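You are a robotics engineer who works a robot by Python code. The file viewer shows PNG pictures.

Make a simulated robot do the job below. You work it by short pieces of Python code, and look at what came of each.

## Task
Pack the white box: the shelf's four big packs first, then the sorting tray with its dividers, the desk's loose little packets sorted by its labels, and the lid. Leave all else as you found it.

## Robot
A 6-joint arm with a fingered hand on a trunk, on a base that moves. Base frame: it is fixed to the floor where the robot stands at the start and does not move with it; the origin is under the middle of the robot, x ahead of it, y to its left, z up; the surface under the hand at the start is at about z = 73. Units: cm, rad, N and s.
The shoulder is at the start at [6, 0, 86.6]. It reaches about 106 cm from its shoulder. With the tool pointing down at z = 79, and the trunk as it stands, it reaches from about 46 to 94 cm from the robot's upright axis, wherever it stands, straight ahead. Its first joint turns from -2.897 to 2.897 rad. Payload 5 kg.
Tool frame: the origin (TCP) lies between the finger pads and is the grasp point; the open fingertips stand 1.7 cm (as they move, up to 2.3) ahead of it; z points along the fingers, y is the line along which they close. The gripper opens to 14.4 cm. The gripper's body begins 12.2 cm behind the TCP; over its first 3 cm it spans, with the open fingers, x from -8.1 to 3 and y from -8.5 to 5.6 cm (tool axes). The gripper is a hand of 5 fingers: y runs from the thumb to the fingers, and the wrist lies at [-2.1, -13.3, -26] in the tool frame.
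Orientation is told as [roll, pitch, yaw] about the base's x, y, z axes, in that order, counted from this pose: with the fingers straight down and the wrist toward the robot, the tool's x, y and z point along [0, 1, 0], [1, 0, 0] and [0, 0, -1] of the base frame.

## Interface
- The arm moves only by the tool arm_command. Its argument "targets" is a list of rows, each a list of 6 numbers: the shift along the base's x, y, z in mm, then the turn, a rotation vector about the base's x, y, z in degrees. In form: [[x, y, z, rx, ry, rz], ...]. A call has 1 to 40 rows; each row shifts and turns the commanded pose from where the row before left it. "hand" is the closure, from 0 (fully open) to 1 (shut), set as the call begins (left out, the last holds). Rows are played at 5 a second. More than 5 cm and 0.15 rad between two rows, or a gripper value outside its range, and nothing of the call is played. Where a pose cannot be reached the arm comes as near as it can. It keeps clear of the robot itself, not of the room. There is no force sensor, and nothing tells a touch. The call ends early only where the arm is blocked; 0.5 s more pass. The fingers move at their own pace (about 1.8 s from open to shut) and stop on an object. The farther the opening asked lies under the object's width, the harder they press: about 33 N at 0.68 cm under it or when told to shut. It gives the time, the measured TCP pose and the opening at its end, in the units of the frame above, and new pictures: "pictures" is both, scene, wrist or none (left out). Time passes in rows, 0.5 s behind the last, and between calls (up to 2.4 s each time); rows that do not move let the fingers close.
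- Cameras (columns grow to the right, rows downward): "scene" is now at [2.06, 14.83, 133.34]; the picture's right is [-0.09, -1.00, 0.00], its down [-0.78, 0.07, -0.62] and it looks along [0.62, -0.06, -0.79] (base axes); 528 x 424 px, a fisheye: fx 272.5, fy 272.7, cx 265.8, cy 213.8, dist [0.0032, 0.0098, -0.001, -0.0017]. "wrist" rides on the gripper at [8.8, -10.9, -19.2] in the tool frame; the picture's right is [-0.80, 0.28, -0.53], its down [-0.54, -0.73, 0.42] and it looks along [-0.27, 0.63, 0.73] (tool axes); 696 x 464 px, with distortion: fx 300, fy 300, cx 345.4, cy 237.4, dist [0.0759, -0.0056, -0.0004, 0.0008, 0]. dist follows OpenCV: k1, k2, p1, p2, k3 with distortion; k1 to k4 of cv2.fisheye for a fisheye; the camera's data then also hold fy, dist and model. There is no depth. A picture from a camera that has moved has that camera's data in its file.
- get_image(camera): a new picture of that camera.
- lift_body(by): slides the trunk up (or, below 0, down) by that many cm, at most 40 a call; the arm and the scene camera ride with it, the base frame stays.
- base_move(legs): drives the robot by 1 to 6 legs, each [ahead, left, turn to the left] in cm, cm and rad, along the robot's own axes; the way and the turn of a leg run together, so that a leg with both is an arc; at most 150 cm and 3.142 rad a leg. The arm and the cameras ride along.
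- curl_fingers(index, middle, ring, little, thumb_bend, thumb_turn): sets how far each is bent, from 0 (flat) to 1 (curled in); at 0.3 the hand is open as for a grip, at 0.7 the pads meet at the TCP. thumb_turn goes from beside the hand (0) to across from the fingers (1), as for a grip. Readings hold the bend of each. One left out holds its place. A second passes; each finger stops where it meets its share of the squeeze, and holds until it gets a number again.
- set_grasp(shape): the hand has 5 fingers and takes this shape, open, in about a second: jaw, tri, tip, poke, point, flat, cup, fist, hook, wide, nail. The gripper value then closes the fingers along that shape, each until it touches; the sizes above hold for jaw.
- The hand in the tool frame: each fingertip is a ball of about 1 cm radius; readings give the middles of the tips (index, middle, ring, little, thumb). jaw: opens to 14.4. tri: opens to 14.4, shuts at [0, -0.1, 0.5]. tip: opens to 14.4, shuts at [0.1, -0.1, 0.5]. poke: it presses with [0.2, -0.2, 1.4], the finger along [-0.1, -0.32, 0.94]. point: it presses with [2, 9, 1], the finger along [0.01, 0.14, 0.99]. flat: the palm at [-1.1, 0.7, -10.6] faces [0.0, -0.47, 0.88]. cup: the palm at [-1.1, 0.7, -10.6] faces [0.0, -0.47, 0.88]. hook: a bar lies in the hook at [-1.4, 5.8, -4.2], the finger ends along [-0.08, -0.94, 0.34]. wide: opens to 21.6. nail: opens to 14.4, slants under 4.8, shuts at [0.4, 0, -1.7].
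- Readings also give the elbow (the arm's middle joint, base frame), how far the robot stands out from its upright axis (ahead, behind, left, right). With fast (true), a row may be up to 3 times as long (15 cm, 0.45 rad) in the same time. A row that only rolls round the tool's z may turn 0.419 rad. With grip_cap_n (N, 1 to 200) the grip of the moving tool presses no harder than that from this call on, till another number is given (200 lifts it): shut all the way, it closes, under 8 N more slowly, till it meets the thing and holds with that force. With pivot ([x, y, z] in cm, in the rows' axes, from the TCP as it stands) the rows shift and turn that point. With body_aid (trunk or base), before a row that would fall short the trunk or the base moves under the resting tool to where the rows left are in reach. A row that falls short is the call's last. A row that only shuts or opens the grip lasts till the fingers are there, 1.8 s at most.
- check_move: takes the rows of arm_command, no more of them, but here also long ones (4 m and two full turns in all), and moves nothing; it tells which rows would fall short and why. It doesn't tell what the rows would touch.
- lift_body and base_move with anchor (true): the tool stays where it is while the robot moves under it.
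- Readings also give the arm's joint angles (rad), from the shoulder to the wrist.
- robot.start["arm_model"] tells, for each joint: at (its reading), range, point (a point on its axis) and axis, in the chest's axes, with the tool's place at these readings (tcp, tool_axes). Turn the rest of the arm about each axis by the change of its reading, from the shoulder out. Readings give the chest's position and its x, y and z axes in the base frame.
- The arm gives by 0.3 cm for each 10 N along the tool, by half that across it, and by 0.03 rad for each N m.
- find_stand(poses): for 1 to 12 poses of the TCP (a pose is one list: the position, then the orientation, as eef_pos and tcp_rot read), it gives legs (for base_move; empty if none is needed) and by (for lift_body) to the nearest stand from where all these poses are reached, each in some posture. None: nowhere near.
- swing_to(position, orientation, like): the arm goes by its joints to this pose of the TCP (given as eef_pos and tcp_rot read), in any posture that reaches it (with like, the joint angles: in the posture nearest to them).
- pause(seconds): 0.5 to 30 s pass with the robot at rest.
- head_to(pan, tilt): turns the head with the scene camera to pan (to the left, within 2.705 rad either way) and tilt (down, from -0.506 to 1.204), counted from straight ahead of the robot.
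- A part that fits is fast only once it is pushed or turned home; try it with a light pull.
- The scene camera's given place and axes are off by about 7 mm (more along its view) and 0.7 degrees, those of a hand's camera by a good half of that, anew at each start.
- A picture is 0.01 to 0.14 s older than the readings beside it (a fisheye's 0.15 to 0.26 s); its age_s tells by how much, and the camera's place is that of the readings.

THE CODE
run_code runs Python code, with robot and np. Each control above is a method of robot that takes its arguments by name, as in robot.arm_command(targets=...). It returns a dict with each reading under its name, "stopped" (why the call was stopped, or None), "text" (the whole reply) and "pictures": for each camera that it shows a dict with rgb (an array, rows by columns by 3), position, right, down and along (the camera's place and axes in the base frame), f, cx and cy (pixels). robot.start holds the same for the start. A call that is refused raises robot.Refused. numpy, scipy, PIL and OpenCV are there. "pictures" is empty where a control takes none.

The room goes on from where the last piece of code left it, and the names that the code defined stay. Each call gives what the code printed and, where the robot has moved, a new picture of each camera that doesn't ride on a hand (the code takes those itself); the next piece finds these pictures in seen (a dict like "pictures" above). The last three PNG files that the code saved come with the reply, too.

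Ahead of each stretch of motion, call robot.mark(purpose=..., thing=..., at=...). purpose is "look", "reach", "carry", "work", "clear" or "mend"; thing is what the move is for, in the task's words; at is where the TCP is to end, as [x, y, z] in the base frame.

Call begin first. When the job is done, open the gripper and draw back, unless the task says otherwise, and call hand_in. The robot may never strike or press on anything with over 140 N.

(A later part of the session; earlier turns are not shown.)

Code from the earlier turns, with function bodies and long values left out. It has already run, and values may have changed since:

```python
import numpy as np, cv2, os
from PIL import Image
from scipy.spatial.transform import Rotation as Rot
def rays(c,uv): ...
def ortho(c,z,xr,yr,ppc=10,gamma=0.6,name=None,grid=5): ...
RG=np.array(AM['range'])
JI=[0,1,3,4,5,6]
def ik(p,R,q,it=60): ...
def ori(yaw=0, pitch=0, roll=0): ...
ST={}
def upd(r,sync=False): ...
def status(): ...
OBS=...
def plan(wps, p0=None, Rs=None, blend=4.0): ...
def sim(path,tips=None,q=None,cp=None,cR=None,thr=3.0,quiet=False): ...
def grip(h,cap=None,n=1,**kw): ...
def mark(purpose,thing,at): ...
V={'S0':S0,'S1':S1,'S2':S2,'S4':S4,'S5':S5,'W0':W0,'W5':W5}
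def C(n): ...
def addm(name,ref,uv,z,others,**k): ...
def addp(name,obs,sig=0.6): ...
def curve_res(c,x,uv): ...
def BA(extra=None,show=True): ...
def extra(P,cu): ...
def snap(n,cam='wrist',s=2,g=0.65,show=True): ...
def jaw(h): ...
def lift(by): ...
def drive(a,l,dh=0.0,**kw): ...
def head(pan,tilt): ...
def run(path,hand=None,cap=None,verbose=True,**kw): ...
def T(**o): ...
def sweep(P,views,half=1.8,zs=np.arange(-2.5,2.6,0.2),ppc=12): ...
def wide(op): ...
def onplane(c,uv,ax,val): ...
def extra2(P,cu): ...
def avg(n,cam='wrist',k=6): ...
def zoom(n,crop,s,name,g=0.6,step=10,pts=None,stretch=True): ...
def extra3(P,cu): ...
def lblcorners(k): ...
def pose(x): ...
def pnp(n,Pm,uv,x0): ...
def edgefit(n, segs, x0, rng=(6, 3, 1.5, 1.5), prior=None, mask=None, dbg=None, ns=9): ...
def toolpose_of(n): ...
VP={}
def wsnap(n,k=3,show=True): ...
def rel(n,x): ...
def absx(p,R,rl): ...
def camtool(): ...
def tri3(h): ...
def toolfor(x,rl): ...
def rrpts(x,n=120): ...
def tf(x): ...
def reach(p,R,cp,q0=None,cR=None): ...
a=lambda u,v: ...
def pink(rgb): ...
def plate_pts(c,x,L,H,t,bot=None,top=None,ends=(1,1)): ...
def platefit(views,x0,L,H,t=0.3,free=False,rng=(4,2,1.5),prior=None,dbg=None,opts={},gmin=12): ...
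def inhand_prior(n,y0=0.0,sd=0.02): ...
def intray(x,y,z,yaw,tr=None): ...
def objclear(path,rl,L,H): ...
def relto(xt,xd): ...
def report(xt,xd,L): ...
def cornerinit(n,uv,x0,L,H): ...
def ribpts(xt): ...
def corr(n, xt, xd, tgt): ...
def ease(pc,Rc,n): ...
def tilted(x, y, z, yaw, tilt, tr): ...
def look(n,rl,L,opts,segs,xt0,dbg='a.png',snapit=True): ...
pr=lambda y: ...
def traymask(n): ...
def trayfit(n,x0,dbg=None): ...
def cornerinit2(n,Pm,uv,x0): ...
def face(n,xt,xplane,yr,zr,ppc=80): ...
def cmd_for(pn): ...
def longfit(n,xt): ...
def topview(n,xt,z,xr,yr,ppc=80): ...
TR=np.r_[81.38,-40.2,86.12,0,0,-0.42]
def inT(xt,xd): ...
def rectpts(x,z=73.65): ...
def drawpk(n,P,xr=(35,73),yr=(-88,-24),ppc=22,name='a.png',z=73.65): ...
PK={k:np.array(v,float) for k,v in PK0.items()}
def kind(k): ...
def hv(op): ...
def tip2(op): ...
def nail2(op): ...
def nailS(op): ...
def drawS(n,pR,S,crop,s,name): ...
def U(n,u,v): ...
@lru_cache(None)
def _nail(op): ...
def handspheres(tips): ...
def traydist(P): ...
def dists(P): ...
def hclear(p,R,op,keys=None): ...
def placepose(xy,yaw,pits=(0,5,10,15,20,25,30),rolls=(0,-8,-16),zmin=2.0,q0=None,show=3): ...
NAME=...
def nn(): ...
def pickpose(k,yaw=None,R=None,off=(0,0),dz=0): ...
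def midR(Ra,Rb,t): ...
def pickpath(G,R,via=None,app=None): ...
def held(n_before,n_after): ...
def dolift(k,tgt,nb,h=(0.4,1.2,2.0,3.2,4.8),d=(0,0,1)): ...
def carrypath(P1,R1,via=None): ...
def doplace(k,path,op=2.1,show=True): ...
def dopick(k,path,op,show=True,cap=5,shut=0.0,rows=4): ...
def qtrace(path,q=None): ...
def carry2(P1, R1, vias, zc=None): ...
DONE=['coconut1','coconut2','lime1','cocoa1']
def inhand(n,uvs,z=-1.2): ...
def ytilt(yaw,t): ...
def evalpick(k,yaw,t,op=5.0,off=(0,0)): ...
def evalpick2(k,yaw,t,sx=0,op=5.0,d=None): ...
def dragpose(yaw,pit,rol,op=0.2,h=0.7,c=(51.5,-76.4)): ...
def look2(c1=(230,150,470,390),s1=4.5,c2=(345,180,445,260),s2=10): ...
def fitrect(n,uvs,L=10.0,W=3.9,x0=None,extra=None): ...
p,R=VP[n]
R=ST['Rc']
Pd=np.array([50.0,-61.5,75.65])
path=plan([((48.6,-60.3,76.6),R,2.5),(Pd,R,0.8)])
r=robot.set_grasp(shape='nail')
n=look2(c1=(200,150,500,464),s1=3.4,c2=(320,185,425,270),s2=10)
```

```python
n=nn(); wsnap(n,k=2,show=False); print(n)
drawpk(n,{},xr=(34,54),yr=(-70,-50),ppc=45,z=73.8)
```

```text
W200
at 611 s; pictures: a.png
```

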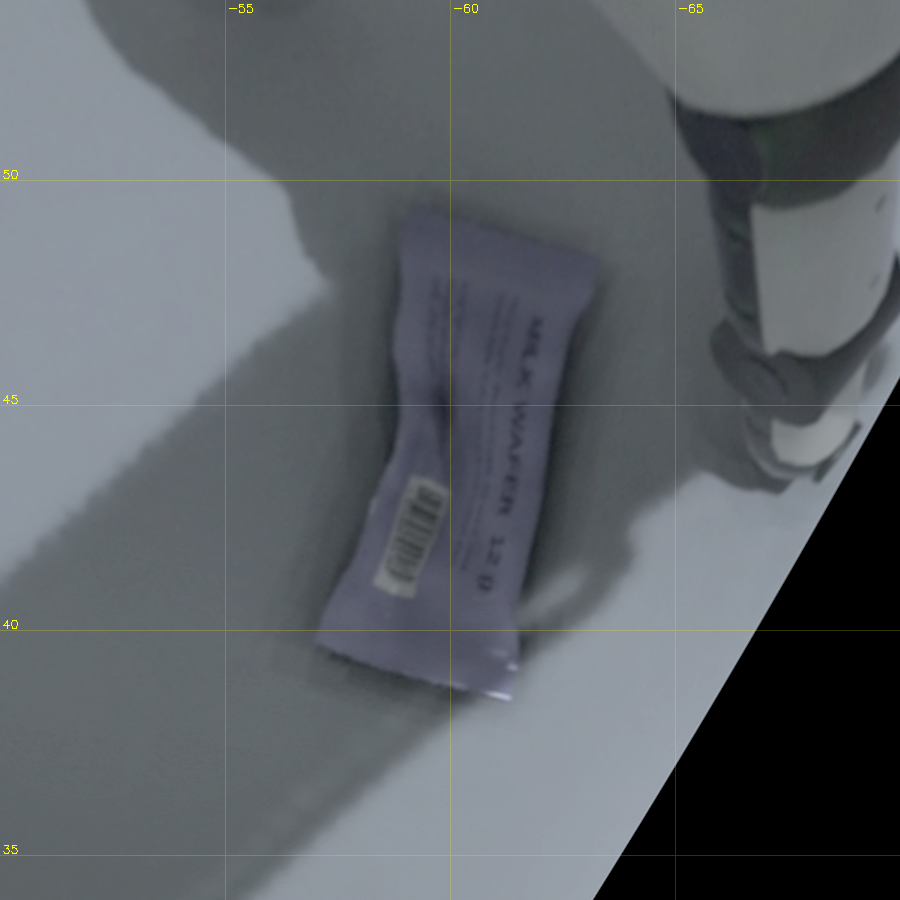

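```python
PK['milk']=np.array([43.95,-60.42,-11.4,10,4.0]); k='milk'
G,R=pickpose(k,yaw=76); p0=ST['pc'].copy()
path=plan([(p0+[-1.5,0.3,1.8],ori(52),2.5),(G+[0,0,4.6],R,3.5),(G+[0,0,1.3],R,2.0),(G,R,0.65)])
q=sim(path,4.7); print(G); qtrace(path)
for yw,rol in ((10,0),(5,5),(0,8)):
    P1,R1=placepose((3.2,8.8),yw,pits=(0,5),rolls=(rol,),show=1)
```

```text
rows 10 ikerr 0.00 qend [ 0.32  0.11  2.14  0.22  1.46 -2.68] margin [2.54 1.47 0.42 2.39 1.32 0.32] maxdq 0.13 min|q6| 1.17
   close: [((-0.1, 9), ('desk', 'tip0')), ((-0.0, 9), ('desk', 'tip4')), ((0.5, 9), ('desk', 'f0')), ((0.6, 9), ('desk', 'th')), ((1.7, 9), ('desk', 'f1')), ((2.2, 9), ('desk', 'f2'))]
[ 44.16 -60.42  72.33]
0 [ 49.7 -61.4  76.1] [ 0.3   0.01  2.15  0.44  1.2  -2.17] 0.0
1 [ 48.7 -61.2  76.9] [ 0.31  0.    2.13  0.39  1.28 -2.24] 0.0
2 [ 47.4 -61.   77.3] [ 0.32  0.01  2.11  0.32  1.38 -2.35] 0.0
3 [ 46.  -60.8  77.2] [ 0.32  0.02  2.1   0.25  1.47 -2.48] 0.0
4 [ 44.8 -60.5  76.8] [ 0.32  0.04  2.1   0.19  1.54 -2.6 ] 0.0
5 [ 44.2 -60.4  75.6] [ 0.32  0.06  2.11  0.17  1.54 -2.65] 0.0
6 [ 44.2 -60.4  74. ] [ 0.32  0.08  2.12  0.19  1.51 -2.67] 0.0
7 [ 44.2 -60.4  73. ] [ 0.32  0.09  2.13  0.21  1.48 -2.67] 0.0
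8 [ 44.2 -60.4  72.5] [ 0.32  0.1   2.14  0.22  1.47 -2.68] 0.0
9 [ 44.2 -60.4  72.3] [ 0.32  0.11  2.14  0.22  1.46 -2.68] 0.0
   place z 5.2 pitch 0 roll 0 wall 1.2 ledge 3.9 q6 1.07
   place z 5.2 pitch 0 roll 5 wall 1.1 ledge 4.2 q6 1.02
   place z 5.2 pitch 0 roll 8 wall 1.1 ledge 4.1 q6 1.01
at 611 s; pictures: none, as the robot has not moved
```

```python
path=plan([(p0+[-1.2,0.2,2.4],ori(52),2.0),(G+[0,0,5.5],R,2.4),(G+[0,0,1.3],R,1.8),(G,R,0.65)])
sim(path,4.7)
n1,n2=dopick(k,path,4.6,shut=1.6,rows=5)
```

```text
rows 13 ikerr 0.00 qend [ 0.32  0.11  2.14  0.22  1.46 -2.68] margin [2.54 1.47 0.42 2.39 1.29 0.32] maxdq 0.09 min|q6| 1.17
   close: [((-0.1, 12), ('desk', 'tip0')), ((-0.0, 12), ('desk', 'tip4')), ((0.5, 12), ('desk', 'f0')), ((0.6, 12), ('desk', 'th')), ((1.7, 12), ('desk', 'f1')), ((2.2, 12), ('desk', 'f2'))]
down W201 [ 0.16 -0.01  0.15] [ 0.22 -0.14  0.04] [[0.2, 3.25, -1.72], [0.24, -3.41, -1.73]]
shut W202 616.3 1.05 [ 0.13 -0.05  0.12] [[0.52, 1.31, -1.75], [0.27, -2.01, -1.8]]
at 616 s; pictures: scene, pick.png
```

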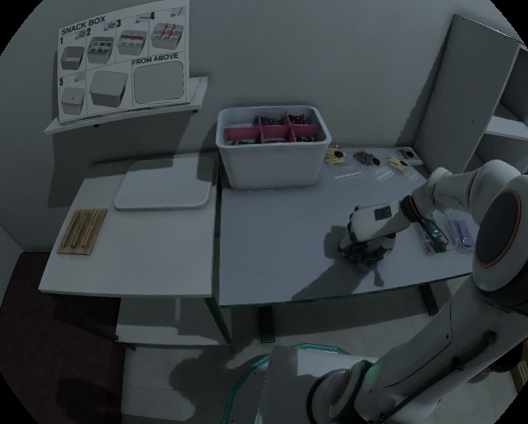

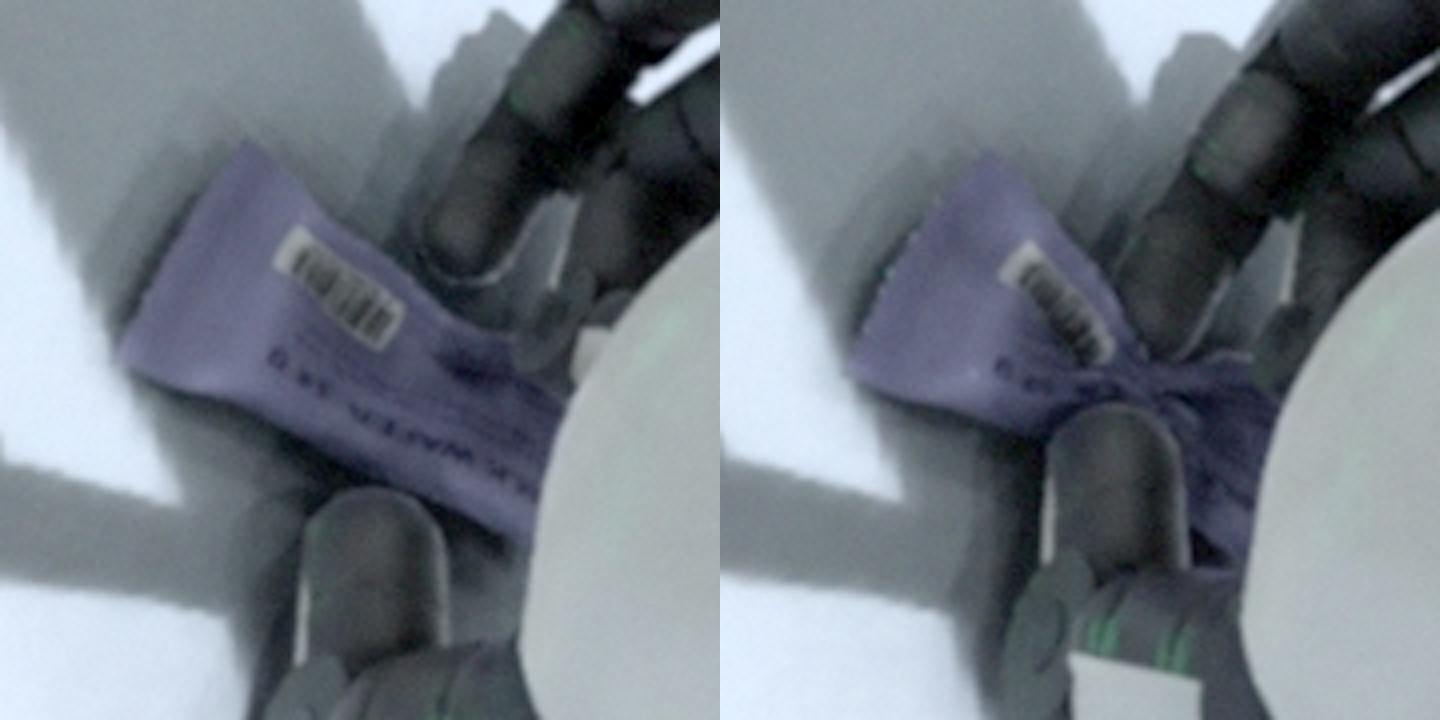

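```python
P1,R1=placepose((3.4,8.9),5,pits=(0,),rolls=(4,),show=1); P1=P1+[0,0,0.1]
nl=dolift(k,P1,n2)
path=plan([((51,-51,87.5),ori(45),4.0),((65,-38,95),ori(15,0,3),4.2),((P1[0]-1,P1[1],94),R1,4.2),(P1,R1,1.7)])
sim(path,1.2)
```

```text
place z 5.2 pitch 0 roll 4 wall 0.9 ledge 3.8 q6 1.04
lifted W203 0.79 (np.float64(0.7721192208401784), 4261, 3832)
rows 19 ikerr 0.00 qend [-0.49  0.62  0.97 -0.3   1.04 -0.13] margin [2.37 1.26 0.46 2.54 1.28 0.35] maxdq 0.26 min|q6| 0.94
   close: [((0.3, 18), ('div', 'th')), ((0.4, 18), ('div', 'tip4')), ((1.2, 18), ('wall', 'f0')), ((1.9, 18), ('tray', 'f0')), ((2.0, 18), ('box', 'f0')), ((2.1, 18), ('div', 'f2')), ((2.3, 18), ('tray', 'f1')), ((2.8, 18), ('box', 'f1')), ((3.0, 18), ('div', 'f3'))]
at 618 s; pictures: scene, lift.png
```

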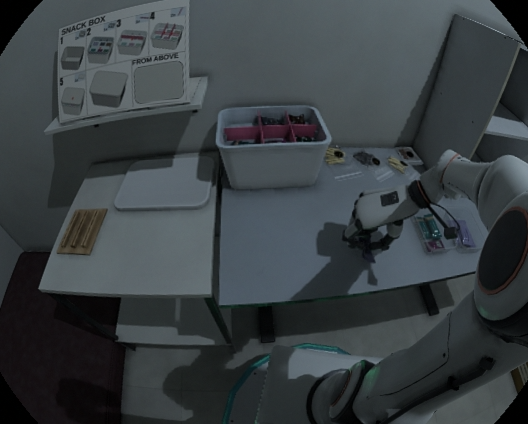

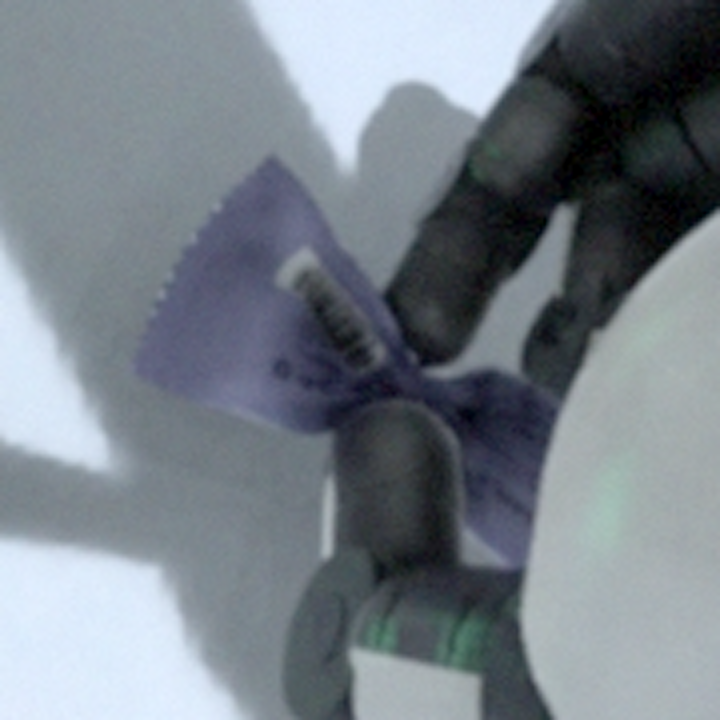

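```python
q=inhand(nl,[(272,155),(135,375)],z=-1.4); print(q.round(2), q.mean(0))
q=inhand('W201',[(245,138),(117,355)],z=-1.4); print(q.round(2), q.mean(0))
Image.fromarray(np.hstack([topview('W179',TR,z,(-1,12),(2,17),40) for z in (0,5.35)])).save('a.png')
```

```text
[[ 4.64  2.61 -1.4 ]
 [ 5.15 -2.44 -1.4 ]] [ 4.9   0.08 -1.4 ]
[[ 5.11  2.57 -1.4 ]
 [ 5.41 -2.32 -1.4 ]] [ 5.26  0.13 -1.4 ]
at 618 s; pictures: a.png
```

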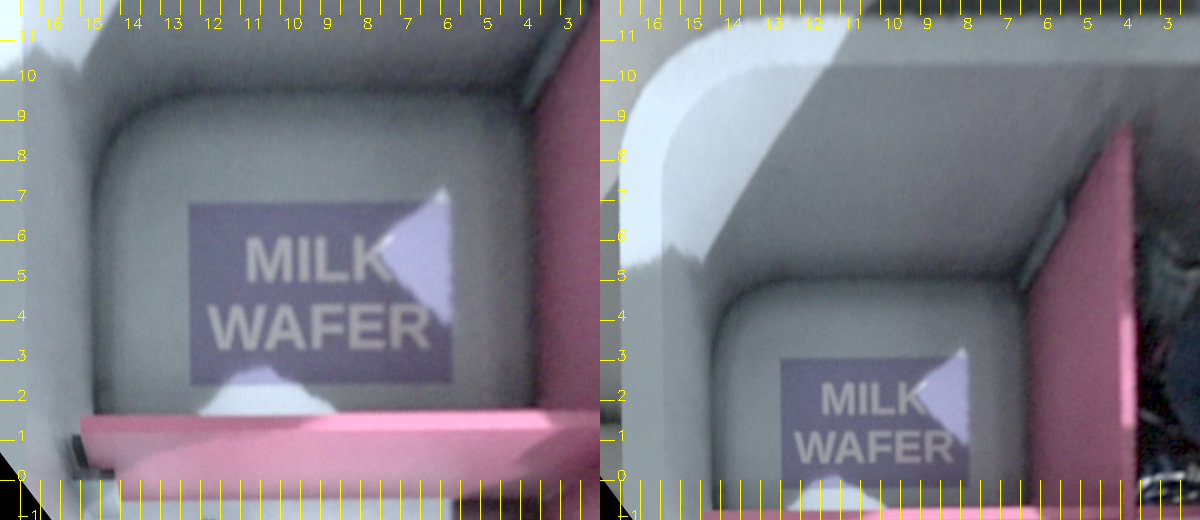

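```python
P1,R1=placepose((3.5,9.3),0,pits=(2,),rolls=(7,),show=1); P1=P1+[0,0,0.05]
path=plan([((51,-51,87.5),ori(45),4.0),((65,-38,95),ori(13,0,4),4.2),((P1[0]-1,P1[1],94),R1,4.2),(P1,R1,1.7)])
sim(path,1.2,thr=4)
n1,n2=doplace(k,path,op=2.4)
DONE.append(k)
```

```text
place z 5.2 pitch 2 roll 7 wall 0.9 ledge 3.3 q6 0.95
rows 19 ikerr 0.00 qend [-0.5   0.58  1.05 -0.31  0.96  0.03] margin [2.36 1.26 0.46 2.53 1.28 0.35] maxdq 0.27 min|q6| 0.93
   close: [((0.2, 18), ('div', 'th')), ((0.3, 18), ('div', 'tip4')), ((1.2, 18), ('wall', 'f0')), ((1.9, 18), ('tray', 'f0')), ((2.0, 18), ('div', 'f2')), ((2.1, 18), ('box', 'f0')), ((2.4, 18), ('tray', 'f1')), ((2.7, 18), ('div', 'f3')), ((2.9, 18), ('box', 'f1')), ((3.2, 18), ('tray', 'f2'))]
over W204 [-0.05  0.01 -0.06]
released W205
at 625 s; pictures: scene, place.png
```

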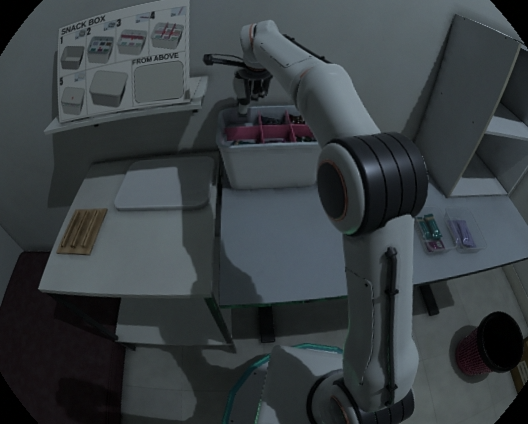

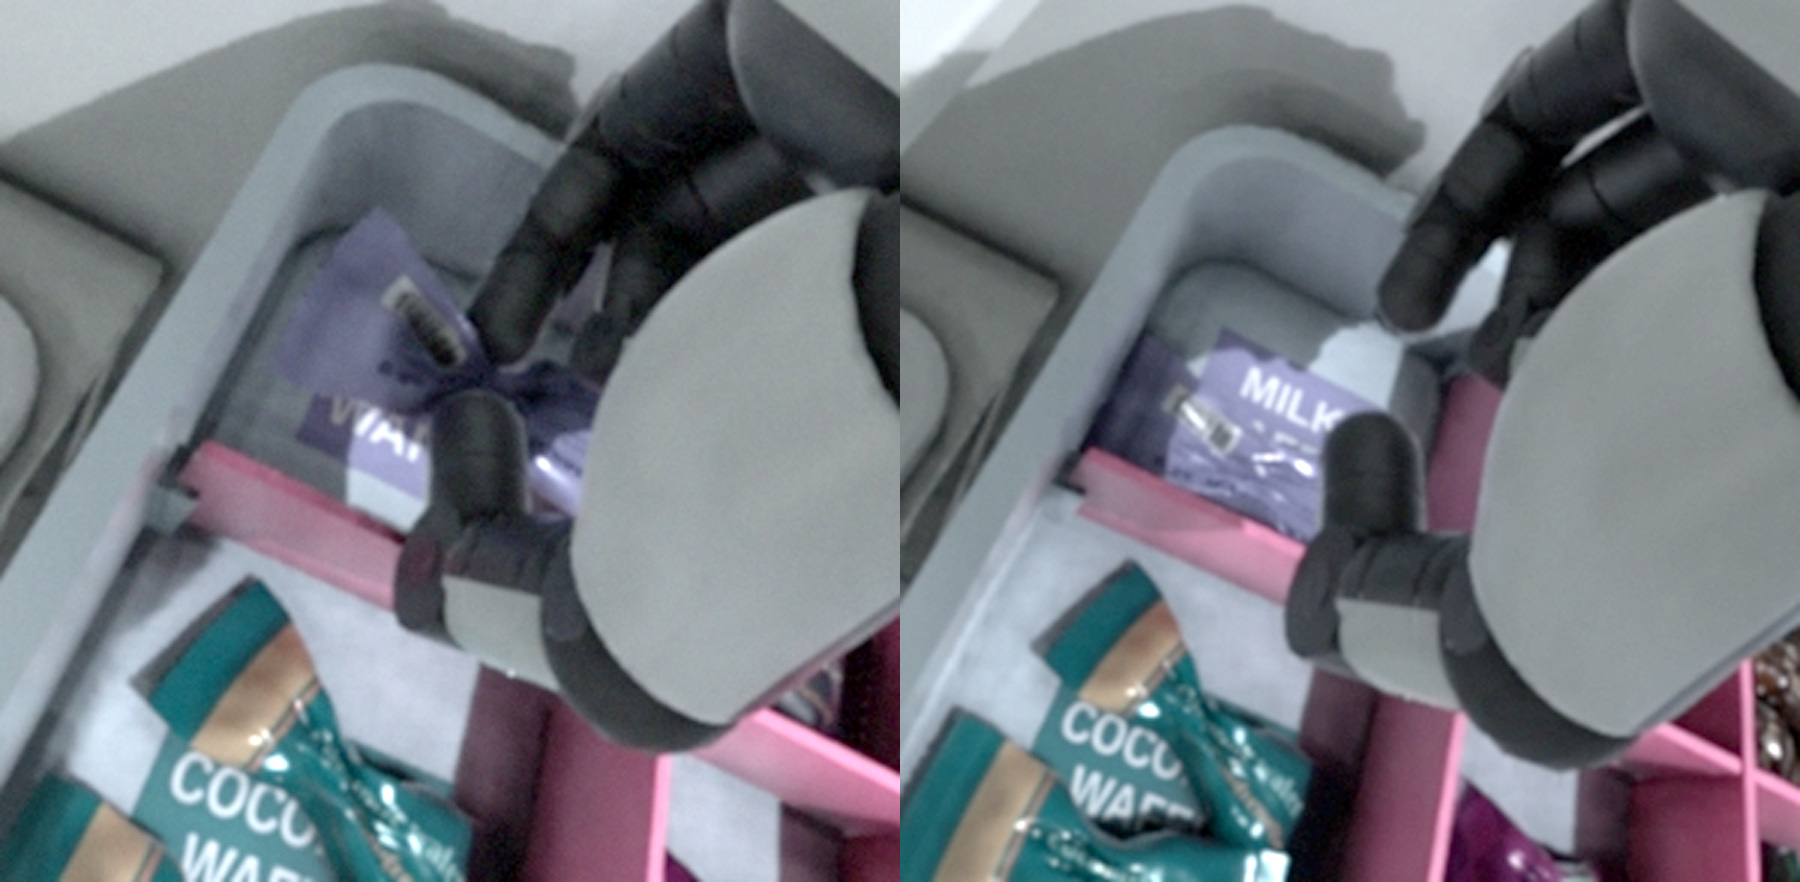

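```python
n=nn(); wsnap(n,k=3,show=True); s='S'+n[1:]; snap(s,'scene',show=False); print(n)
zoom(s,(100,140,235,220),10,'a.png')
zoom('S127',(45,0,210,135),8,'b.png')
```

```text
W206
at 625 s; pictures: W206.png, a.png, b.png
```

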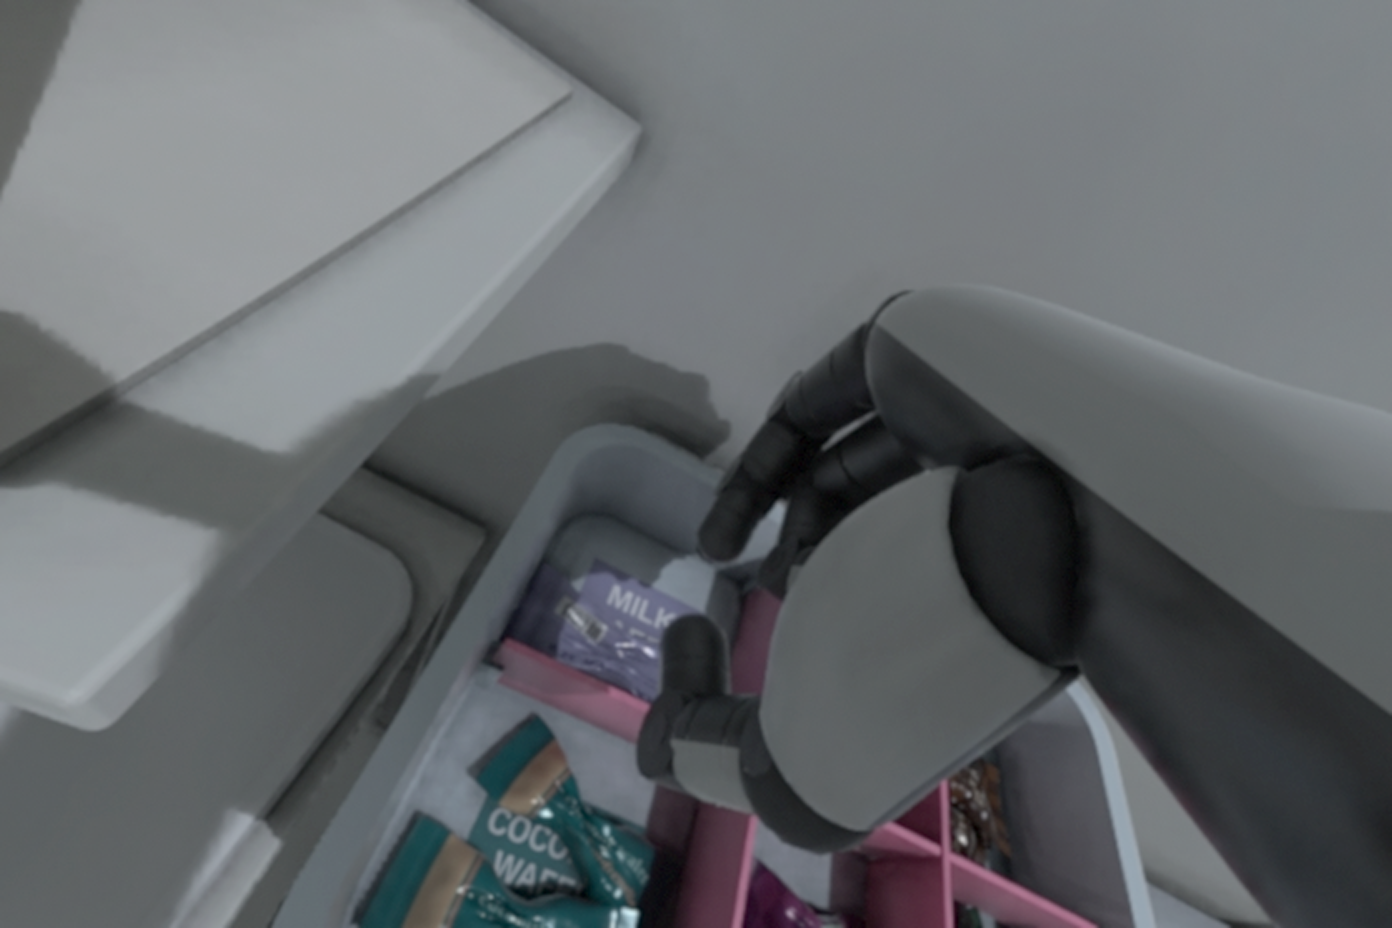

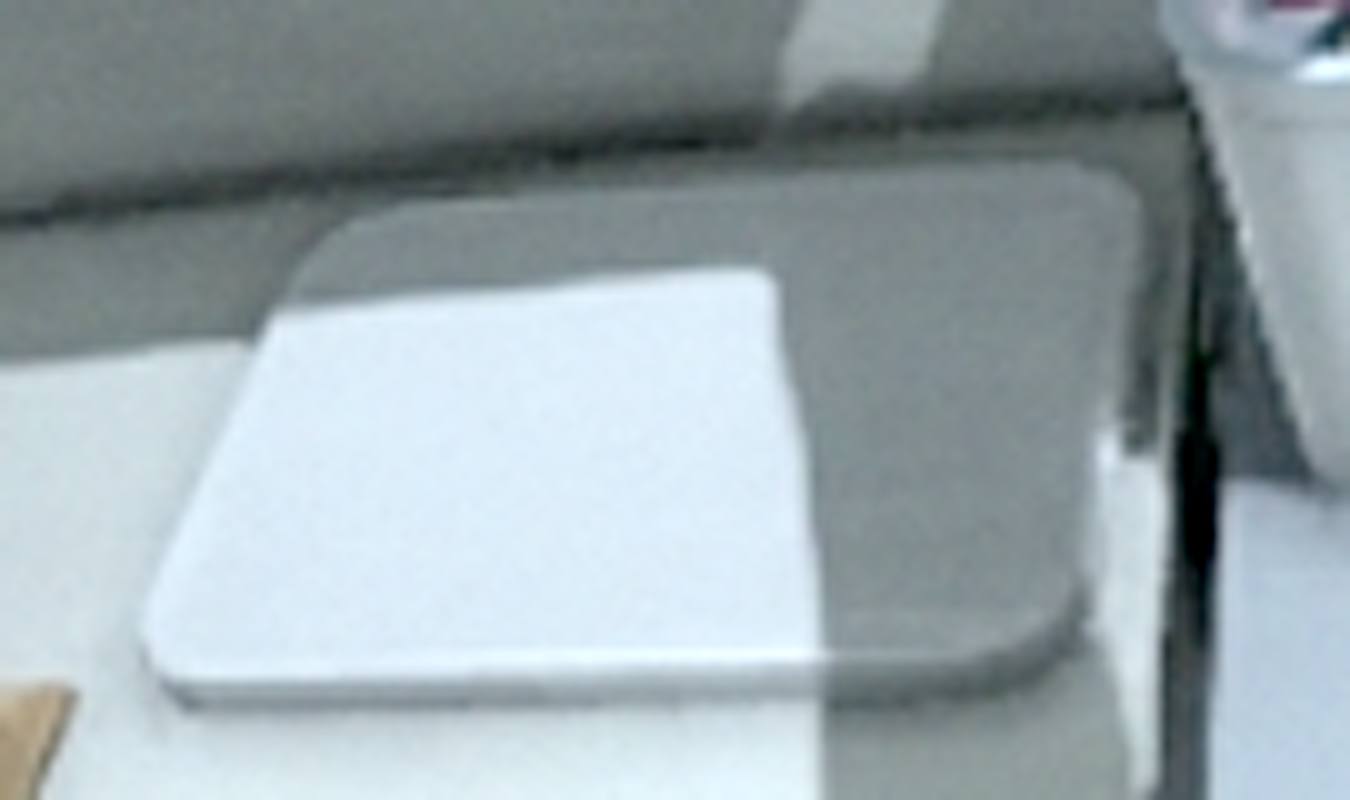

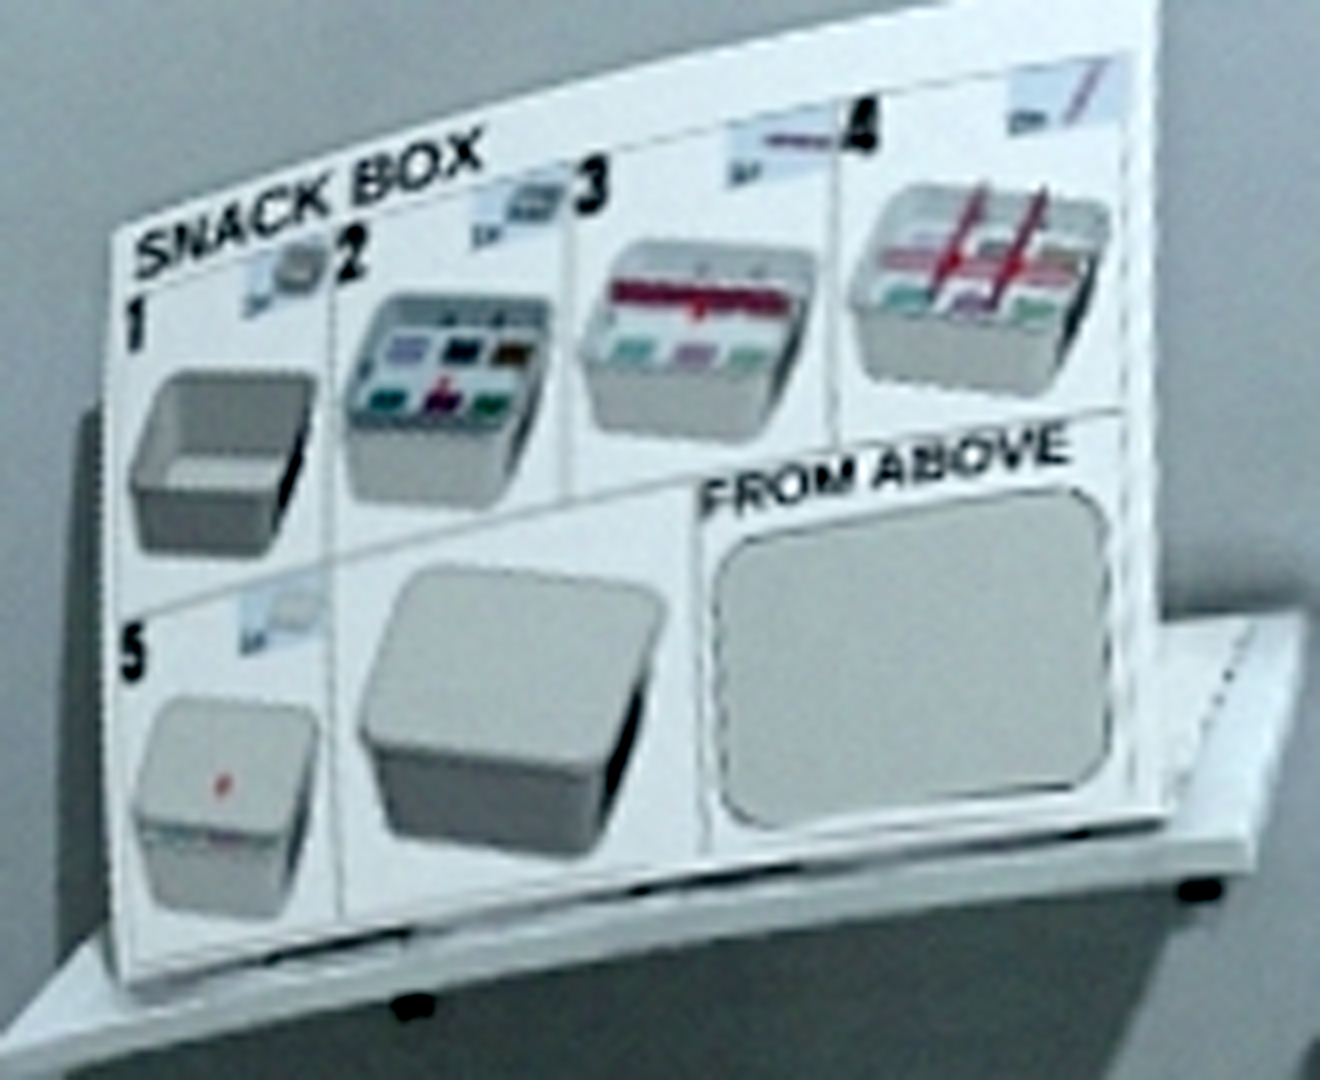

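```python
ims=[]
for nm in ('W100','W93','W91','W81','W111','W50','W47','W127','W179'):
    im=V[nm]['rgb']; ims.append(cv2.putText(np.ascontiguousarray(((im/255.)**0.65*255).astype(np.uint8)),nm,(10,30),0,1,(255,0,0),2))
Image.fromarray(np.vstack([np.hstack(ims[i:i+3]) for i in (0,3,6)])).save('a.png')
```

```text
at 625 s; pictures: none, as the robot has not moved
```

View /tmp/a.png

```text
The path /tmp/a.png does not exist. Please provide a valid path.
```

```python
import os
big=np.vstack([np.hstack(ims[i:i+3]) for i in (0,3,6)]); print(big.shape, os.getcwd())
Image.fromarray(cv2.resize(big,None,fx=0.85,fy=0.85,interpolation=cv2.INTER_AREA)).save('c.png')
```

```text
(1392, 2088, 3) /workdir/runs/start0
at 625 s; pictures: c.png
```

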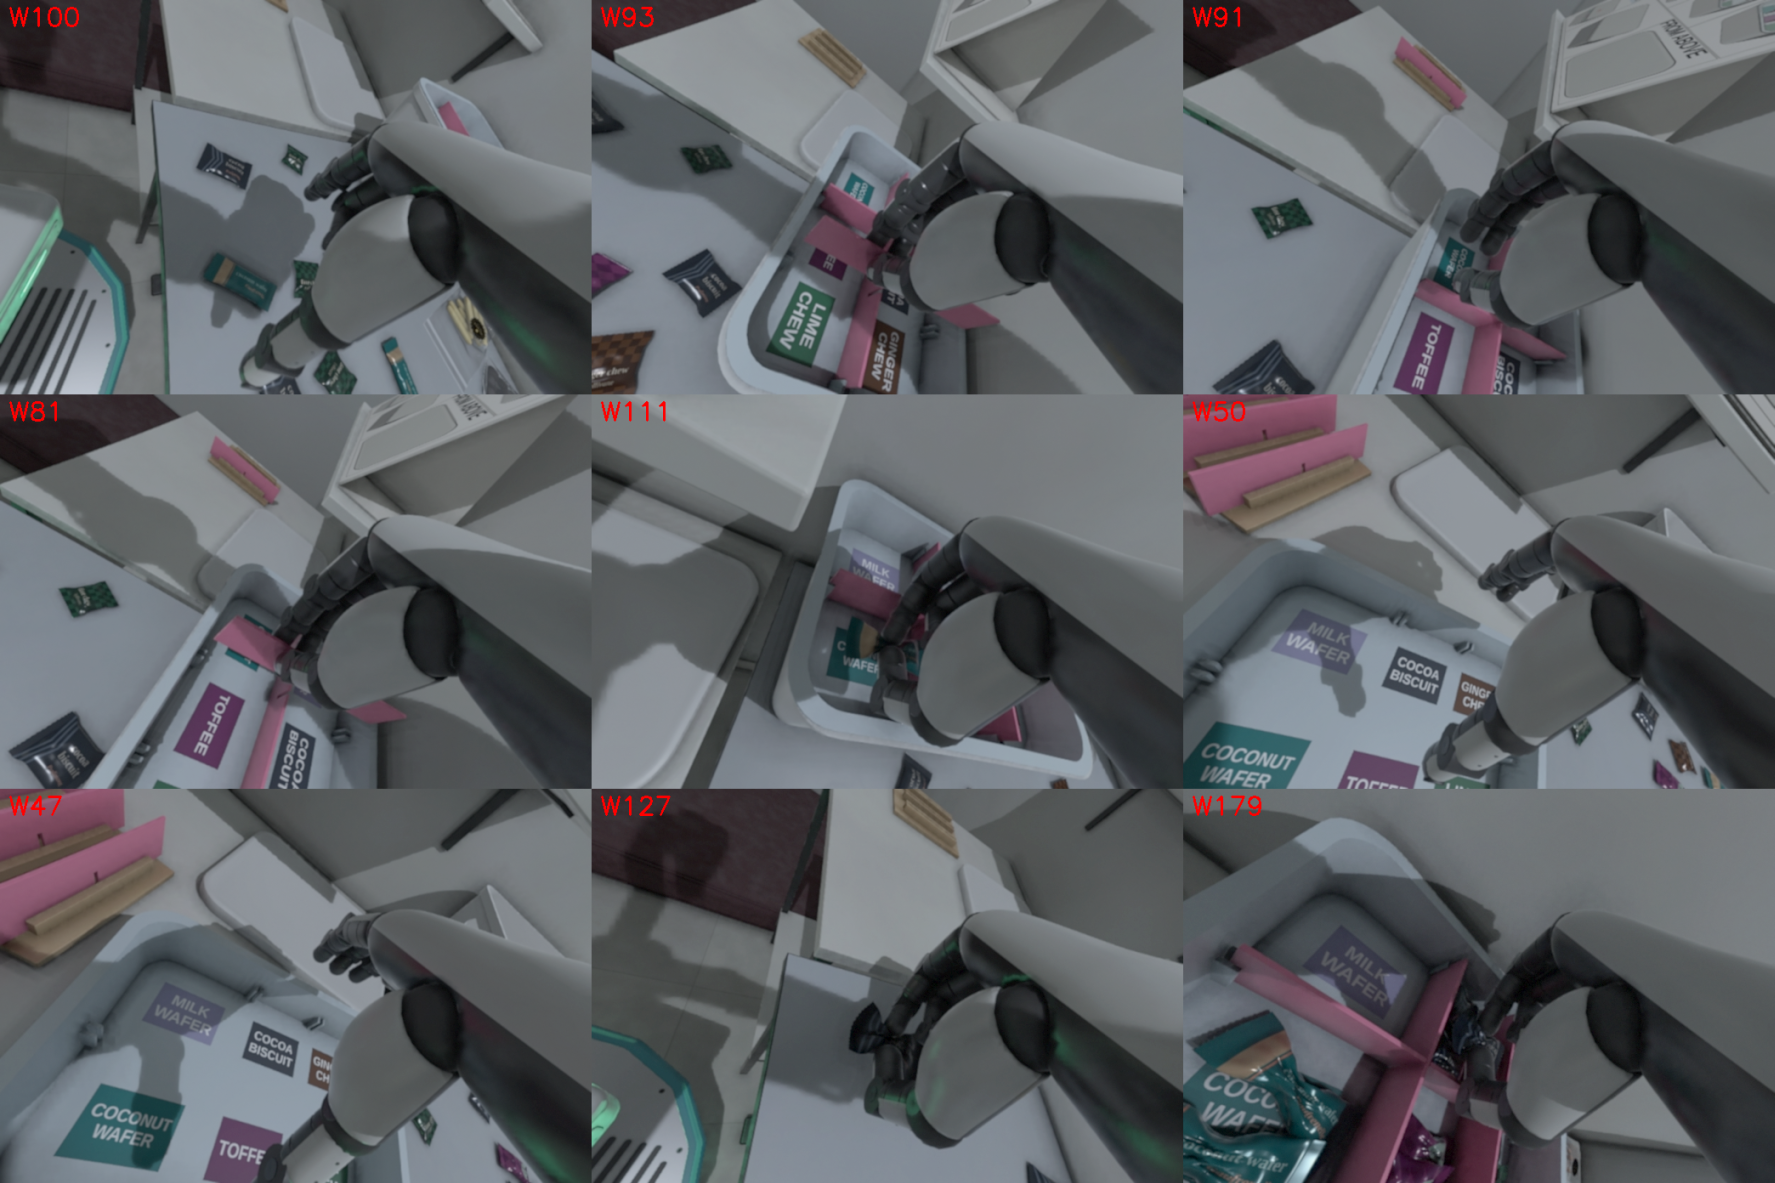

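```python
def otile(names,z,ar,lr,ppc,name,cols=2):
    ims=[]
    for nm in names:
        im=np.ascontiguousarray(ortho(C(nm),z,ar,lr,ppc,0.7)); g=im.astype(np.float32); m=g.sum(2)>0
        lo,hi=np.percentile(g[m],[3,99]); im=np.ascontiguousarray(((g-lo)/(hi-lo)).clip(0,1)*255).astype(np.uint8)
        ims.append(cv2.putText(im,nm,(60,60),0,1,(255,0,0),2))
    while len(ims)%cols: ims.append(ims[0]*0)
    Image.fromarray(np.vstack([np.hstack(ims[i:i+cols]) for i in range(0,len(ims),cols)])).save(name)
otile(['W100','W111','W50','S127'],73.0,(60,96),(-25,18),19,'a.png')
```

```text
at 625 s; pictures: a.png
```

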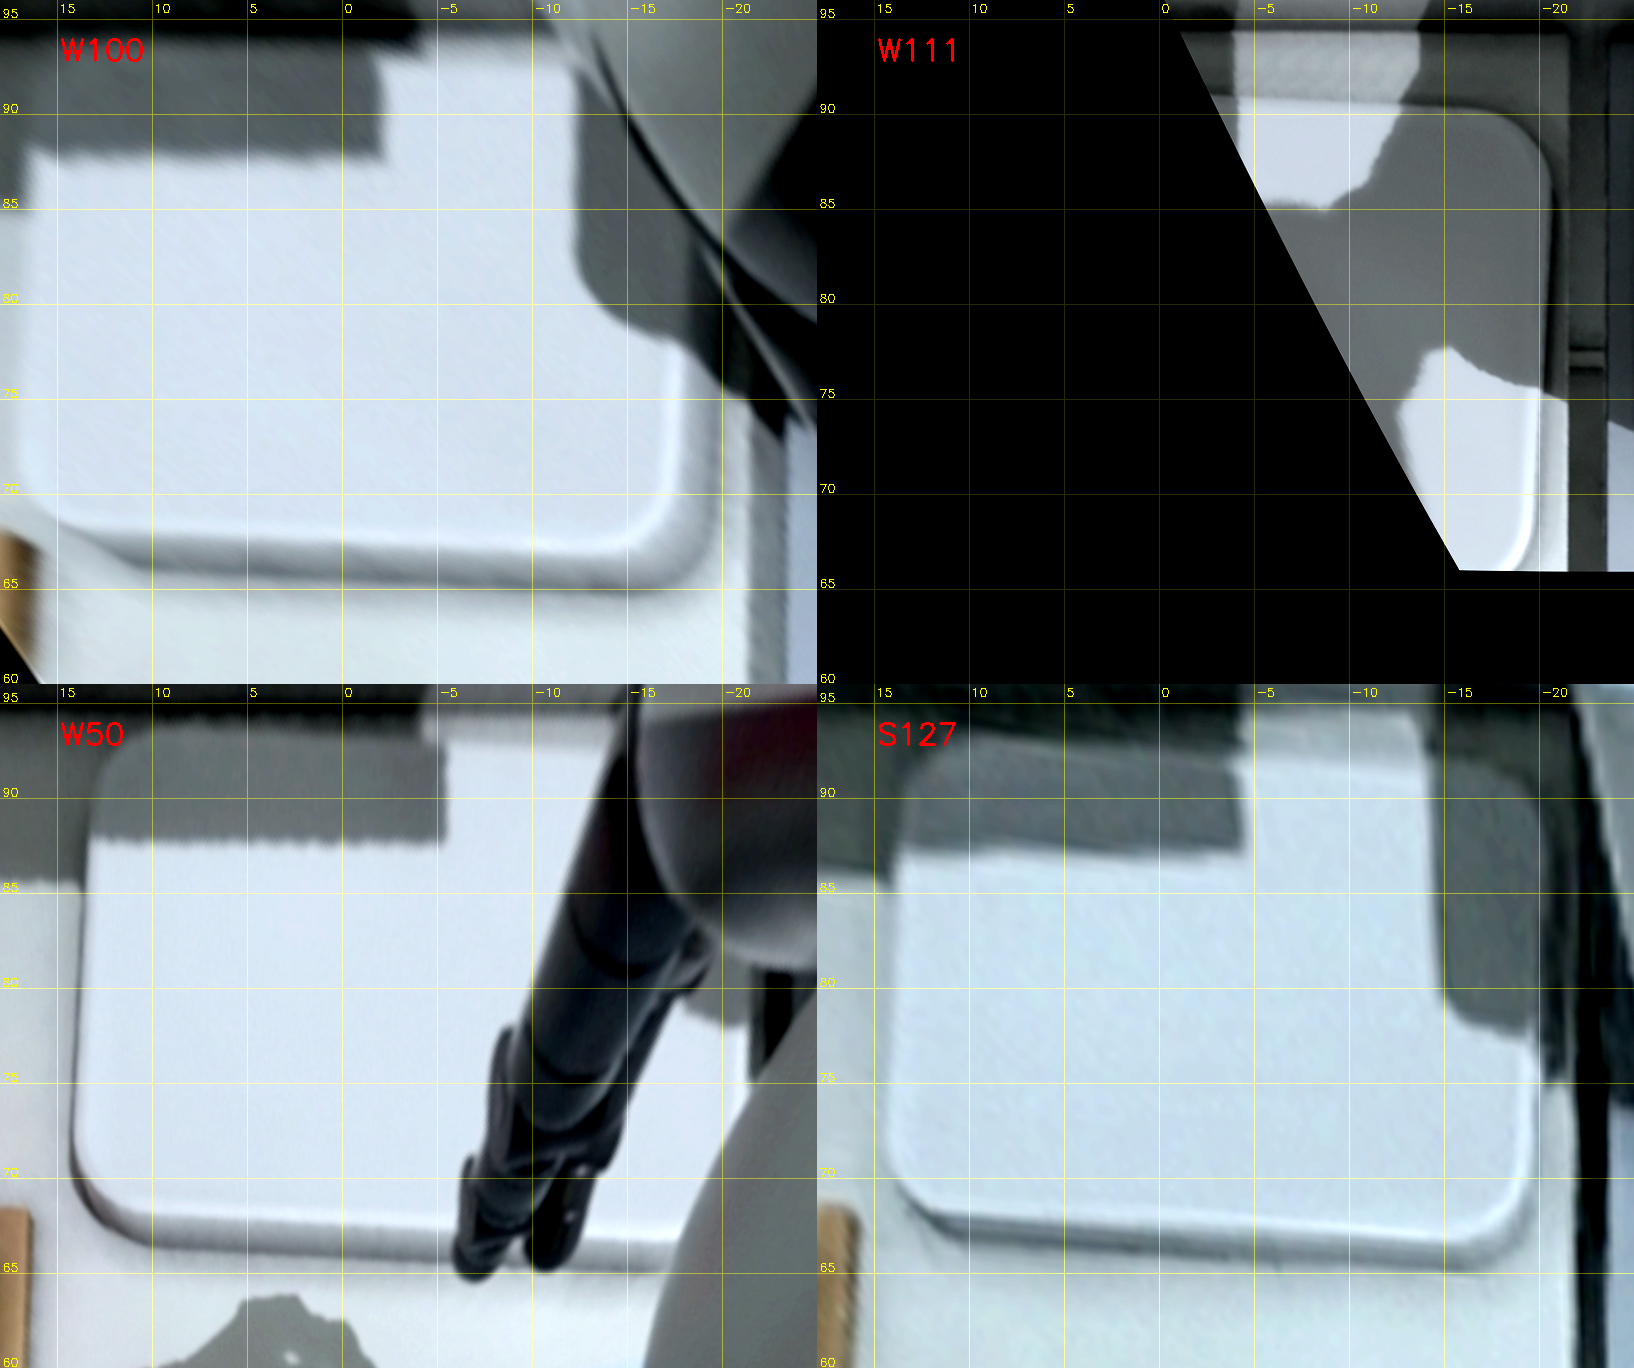

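```python
print(RG.round(2).tolist(), JI)
print(OBS)
def palmup(yaw,phi):
    f=np.radians(phi); z=np.array([np.cos(f),0,np.sin(f)]); y=np.array([np.sin(f),0,-np.cos(f)]); return Rot.from_euler('z',yaw,degrees=True).as_matrix()@np.c_[np.cross(y,z),y,z]
print(ST['r']["trunk travel left (down, up)"], ST['r']['stands out'])
```

```text
[[-2.86, 2.86], [-1.47, 2.06], [0.0, 0.0], [0.03, 2.57], [-2.86, 2.86], [-2.86, 2.86], [-3.0, 3.0]] [0, 1, 3, 4, 5, 6]
{'shelfL': ((63.4, 93.6), (-104.0, -102.7), (73, 132.7)), 'shelfR': ((63.4, 93.6), (-142.8, -141.5), (73, 132.7)), 'shelfM': ((63.4, 93.6), (-142, -103), (102.0, 103.3)), 'shelfT': ((63.4, 93.6), (-142, -103), (131.3, 132.7)), 'shelfB': ((63.4, 93.6), (-142, -103), (73, 74.35)), 'shelfBack': ((93.2, 95), (-142, -103), (73, 133)), 'desk': ((33.5, 94), (-142.5, -23), (69, 73.1)), 'wall': ((94.2, 110), (-250, 100), (0, 250)), 'tub1': ((40, 57.5), (-105.3, -80.7), (73, 77.6)), 'cart': ((37.2, 93), (-21.4, 33.5), (70, 72.9)), 'ledge': ((74, 95), (-21.5, 30), (100.5, 103)), 'sheet1': ((74.5, 95), (-19, 28), (103, 110)), 'sheet2': ((78, 95), (-19, 28), (110, 118)), 'sheet3': ((82.5, 95), (-19, 28), (118, 130))}
[-26.9, 32.1] [80.9, 31.9, 43.1, 31.9]
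at 625 s; pictures: none, as the robot has not moved
```

```python
def allsol(p,R,cp,cR=None):
    cR=ST['cR'] if cR is None else cR; out=[]
    pt=cR.T@(np.array(p)-cp); Rt=cR.T@R
    w=pt+Rt@np.array([-2.1,-13.3,-26]); q1=-np.arctan2(w[1],w[0]-6)
    for q5 in (-2.3,-0.8,0.8,2.3):
        for q6 in (-1,1):
            for q7 in (-2,0,2):
                q=np.array([q1,0.2,0,1.8,q5,q6,q7]); 
                for _ in range(3): q,e=ik(pt,Rt,q)
                if e<0.05:
                    q[[4,5,6]]=(q[[4,5,6]]+np.pi)%(2*np.pi)-np.pi
                    if not any(np.abs(q-o).max()<0.05 for o in out) and RG[1,0]<q[1]<RG[1,1] and q[3]>0: out.append(q)
    return [o[JI].round(2).tolist() for o in out]
for cp in (np.array([2.6,-48,86.1]),np.array([-10,-48,86.1]),np.array([-10,-35,86.1])):
  for yaw in (-15,0,20,35):
    R=palmup(yaw,18)
    print(cp[:2],yaw,'edge',allsol((35.3,-4,74.7),R,cp),'| box',allsol((67.3,-40.2,93.5),R,cp))
```

```text
[  2.6 -48. ] -15 edge [[-1.87, 0.75, 1.73, 2.53, -1.77, 3.05], [-1.87, 0.75, 1.73, -1.71, 1.77, -1.18]] | box [[-0.83, -0.03, 2.3, 1.56, -0.91, 2.48], [-0.83, -0.03, 2.3, -2.06, 0.91, -1.14]]
[  2.6 -48. ] 0 edge [[-1.9, 0.62, 1.99, 2.23, -1.56, 3.05], [-1.9, 0.62, 1.99, -1.82, 1.56, -1.01]] | box [[-0.66, -0.15, 2.43, 0.96, -0.56, 2.66], [-0.66, -0.15, 2.43, -2.47, 0.57, -0.77]]
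[  2.6 -48. ] 20 edge [[-1.88, 0.46, 2.31, 1.77, -1.35, 3.13], [-1.88, 0.46, 2.31, -2.13, 1.35, -0.77]] | box [[-0.34, -0.19, 2.46, -0.56, -0.52, -2.47], [-0.34, -0.19, 2.46, 2.32, 0.52, 0.41]]
[  2.6 -48. ] 35 edge [[-1.79, 0.36, 2.51, 1.34, -1.27, -3.03], [-1.79, 0.36, 2.51, -2.51, 1.27, -0.59]] | box [[-0.13, -0.09, 2.36, -1.05, -0.88, -2.03], [-0.13, -0.09, 2.36, 1.63, 0.88, 0.65]]
[-10. -48.] -15 edge [[-1.64, 0.78, 1.68, -1.8, 1.6, -1.18], [-1.64, 0.78, 1.68, 2.29, -1.6, 2.91]] | box [[-0.7, 0.26, 1.95, 1.47, -0.77, 2.39], [-0.7, 0.26, 1.95, -2.06, 0.77, -1.15]]
[-10. -48.] 0 edge [[-1.64, 0.64, 1.95, 1.96, -1.39, 2.95], [-1.64, 0.64, 1.95, -1.97, 1.39, -0.98]] | box [[-0.56, 0.16, 2.07, 0.8, -0.47, 2.71], [-0.56, 0.16, 2.07, -2.58, 0.47, -0.67]]
[-10. -48.] 20 edge [[-1.56, 0.48, 2.25, 1.41, -1.2, 3.1], [-1.56, 0.48, 2.25, -2.39, 1.2, -0.7]] | box [[-0.33, 0.15, 2.09, -0.64, -0.5, -2.4], [-0.33, 0.15, 2.09, 2.25, 0.5, 0.48]]
[-10. -48.] 35 edge [[-1.42, 0.41, 2.41, 0.91, -1.13, -3.02], [-1.42, 0.41, 2.41, -2.85, 1.13, -0.5]] | box [[-0.18, 0.23, 1.99, -1.1, -0.82, -1.97], [-0.18, 0.23, 1.99, 1.62, 0.82, 0.74]]
[-10. -35.] -15 edge [[-1.58, 0.55, 2.12, 2.15, -1.51, 3.09], [-1.58, 0.55, 2.12, -1.87, 1.51, -0.93]] | box [[-0.42, 0.17, 2.06, 1.06, -0.55, 2.56], [-0.42, 0.17, 2.06, -2.37, 0.55, -0.86]]
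[-10. -35.] 0 edge [[-1.56, 0.44, 2.35, 1.8, -1.37, -3.12], [-1.56, 0.44, 2.35, -2.12, 1.37, -0.76]] | box [[-0.26, 0.12, 2.12, 0.01, -0.4, -2.97], [-0.26, 0.12, 2.12, 2.95, 0.4, -0.02]]
[-10. -35.] 20 edge [[-1.42, 0.31, 2.61, 1.21, -1.28, -2.96], [-1.42, 0.31, 2.61, -2.65, 1.28, -0.53]] | box [[-0.03, 0.18, 2.04, -1.0, -0.72, -2.07], [-0.03, 0.18, 2.04, 1.77, 0.72, 0.7]]
[-10. -35.] 35 edge [[-1.17, 0.26, 2.72, 0.65, -1.28, -2.83], [-1.17, 0.26, 2.72, 3.07, 1.28, -0.41]] | box [[0.08, 0.31, 1.88, -1.24, -1.06, -1.82], [0.08, 0.31, 1.88, 1.33, 1.06, 0.75]]
at 625 s; pictures: none, as the robot has not moved
```

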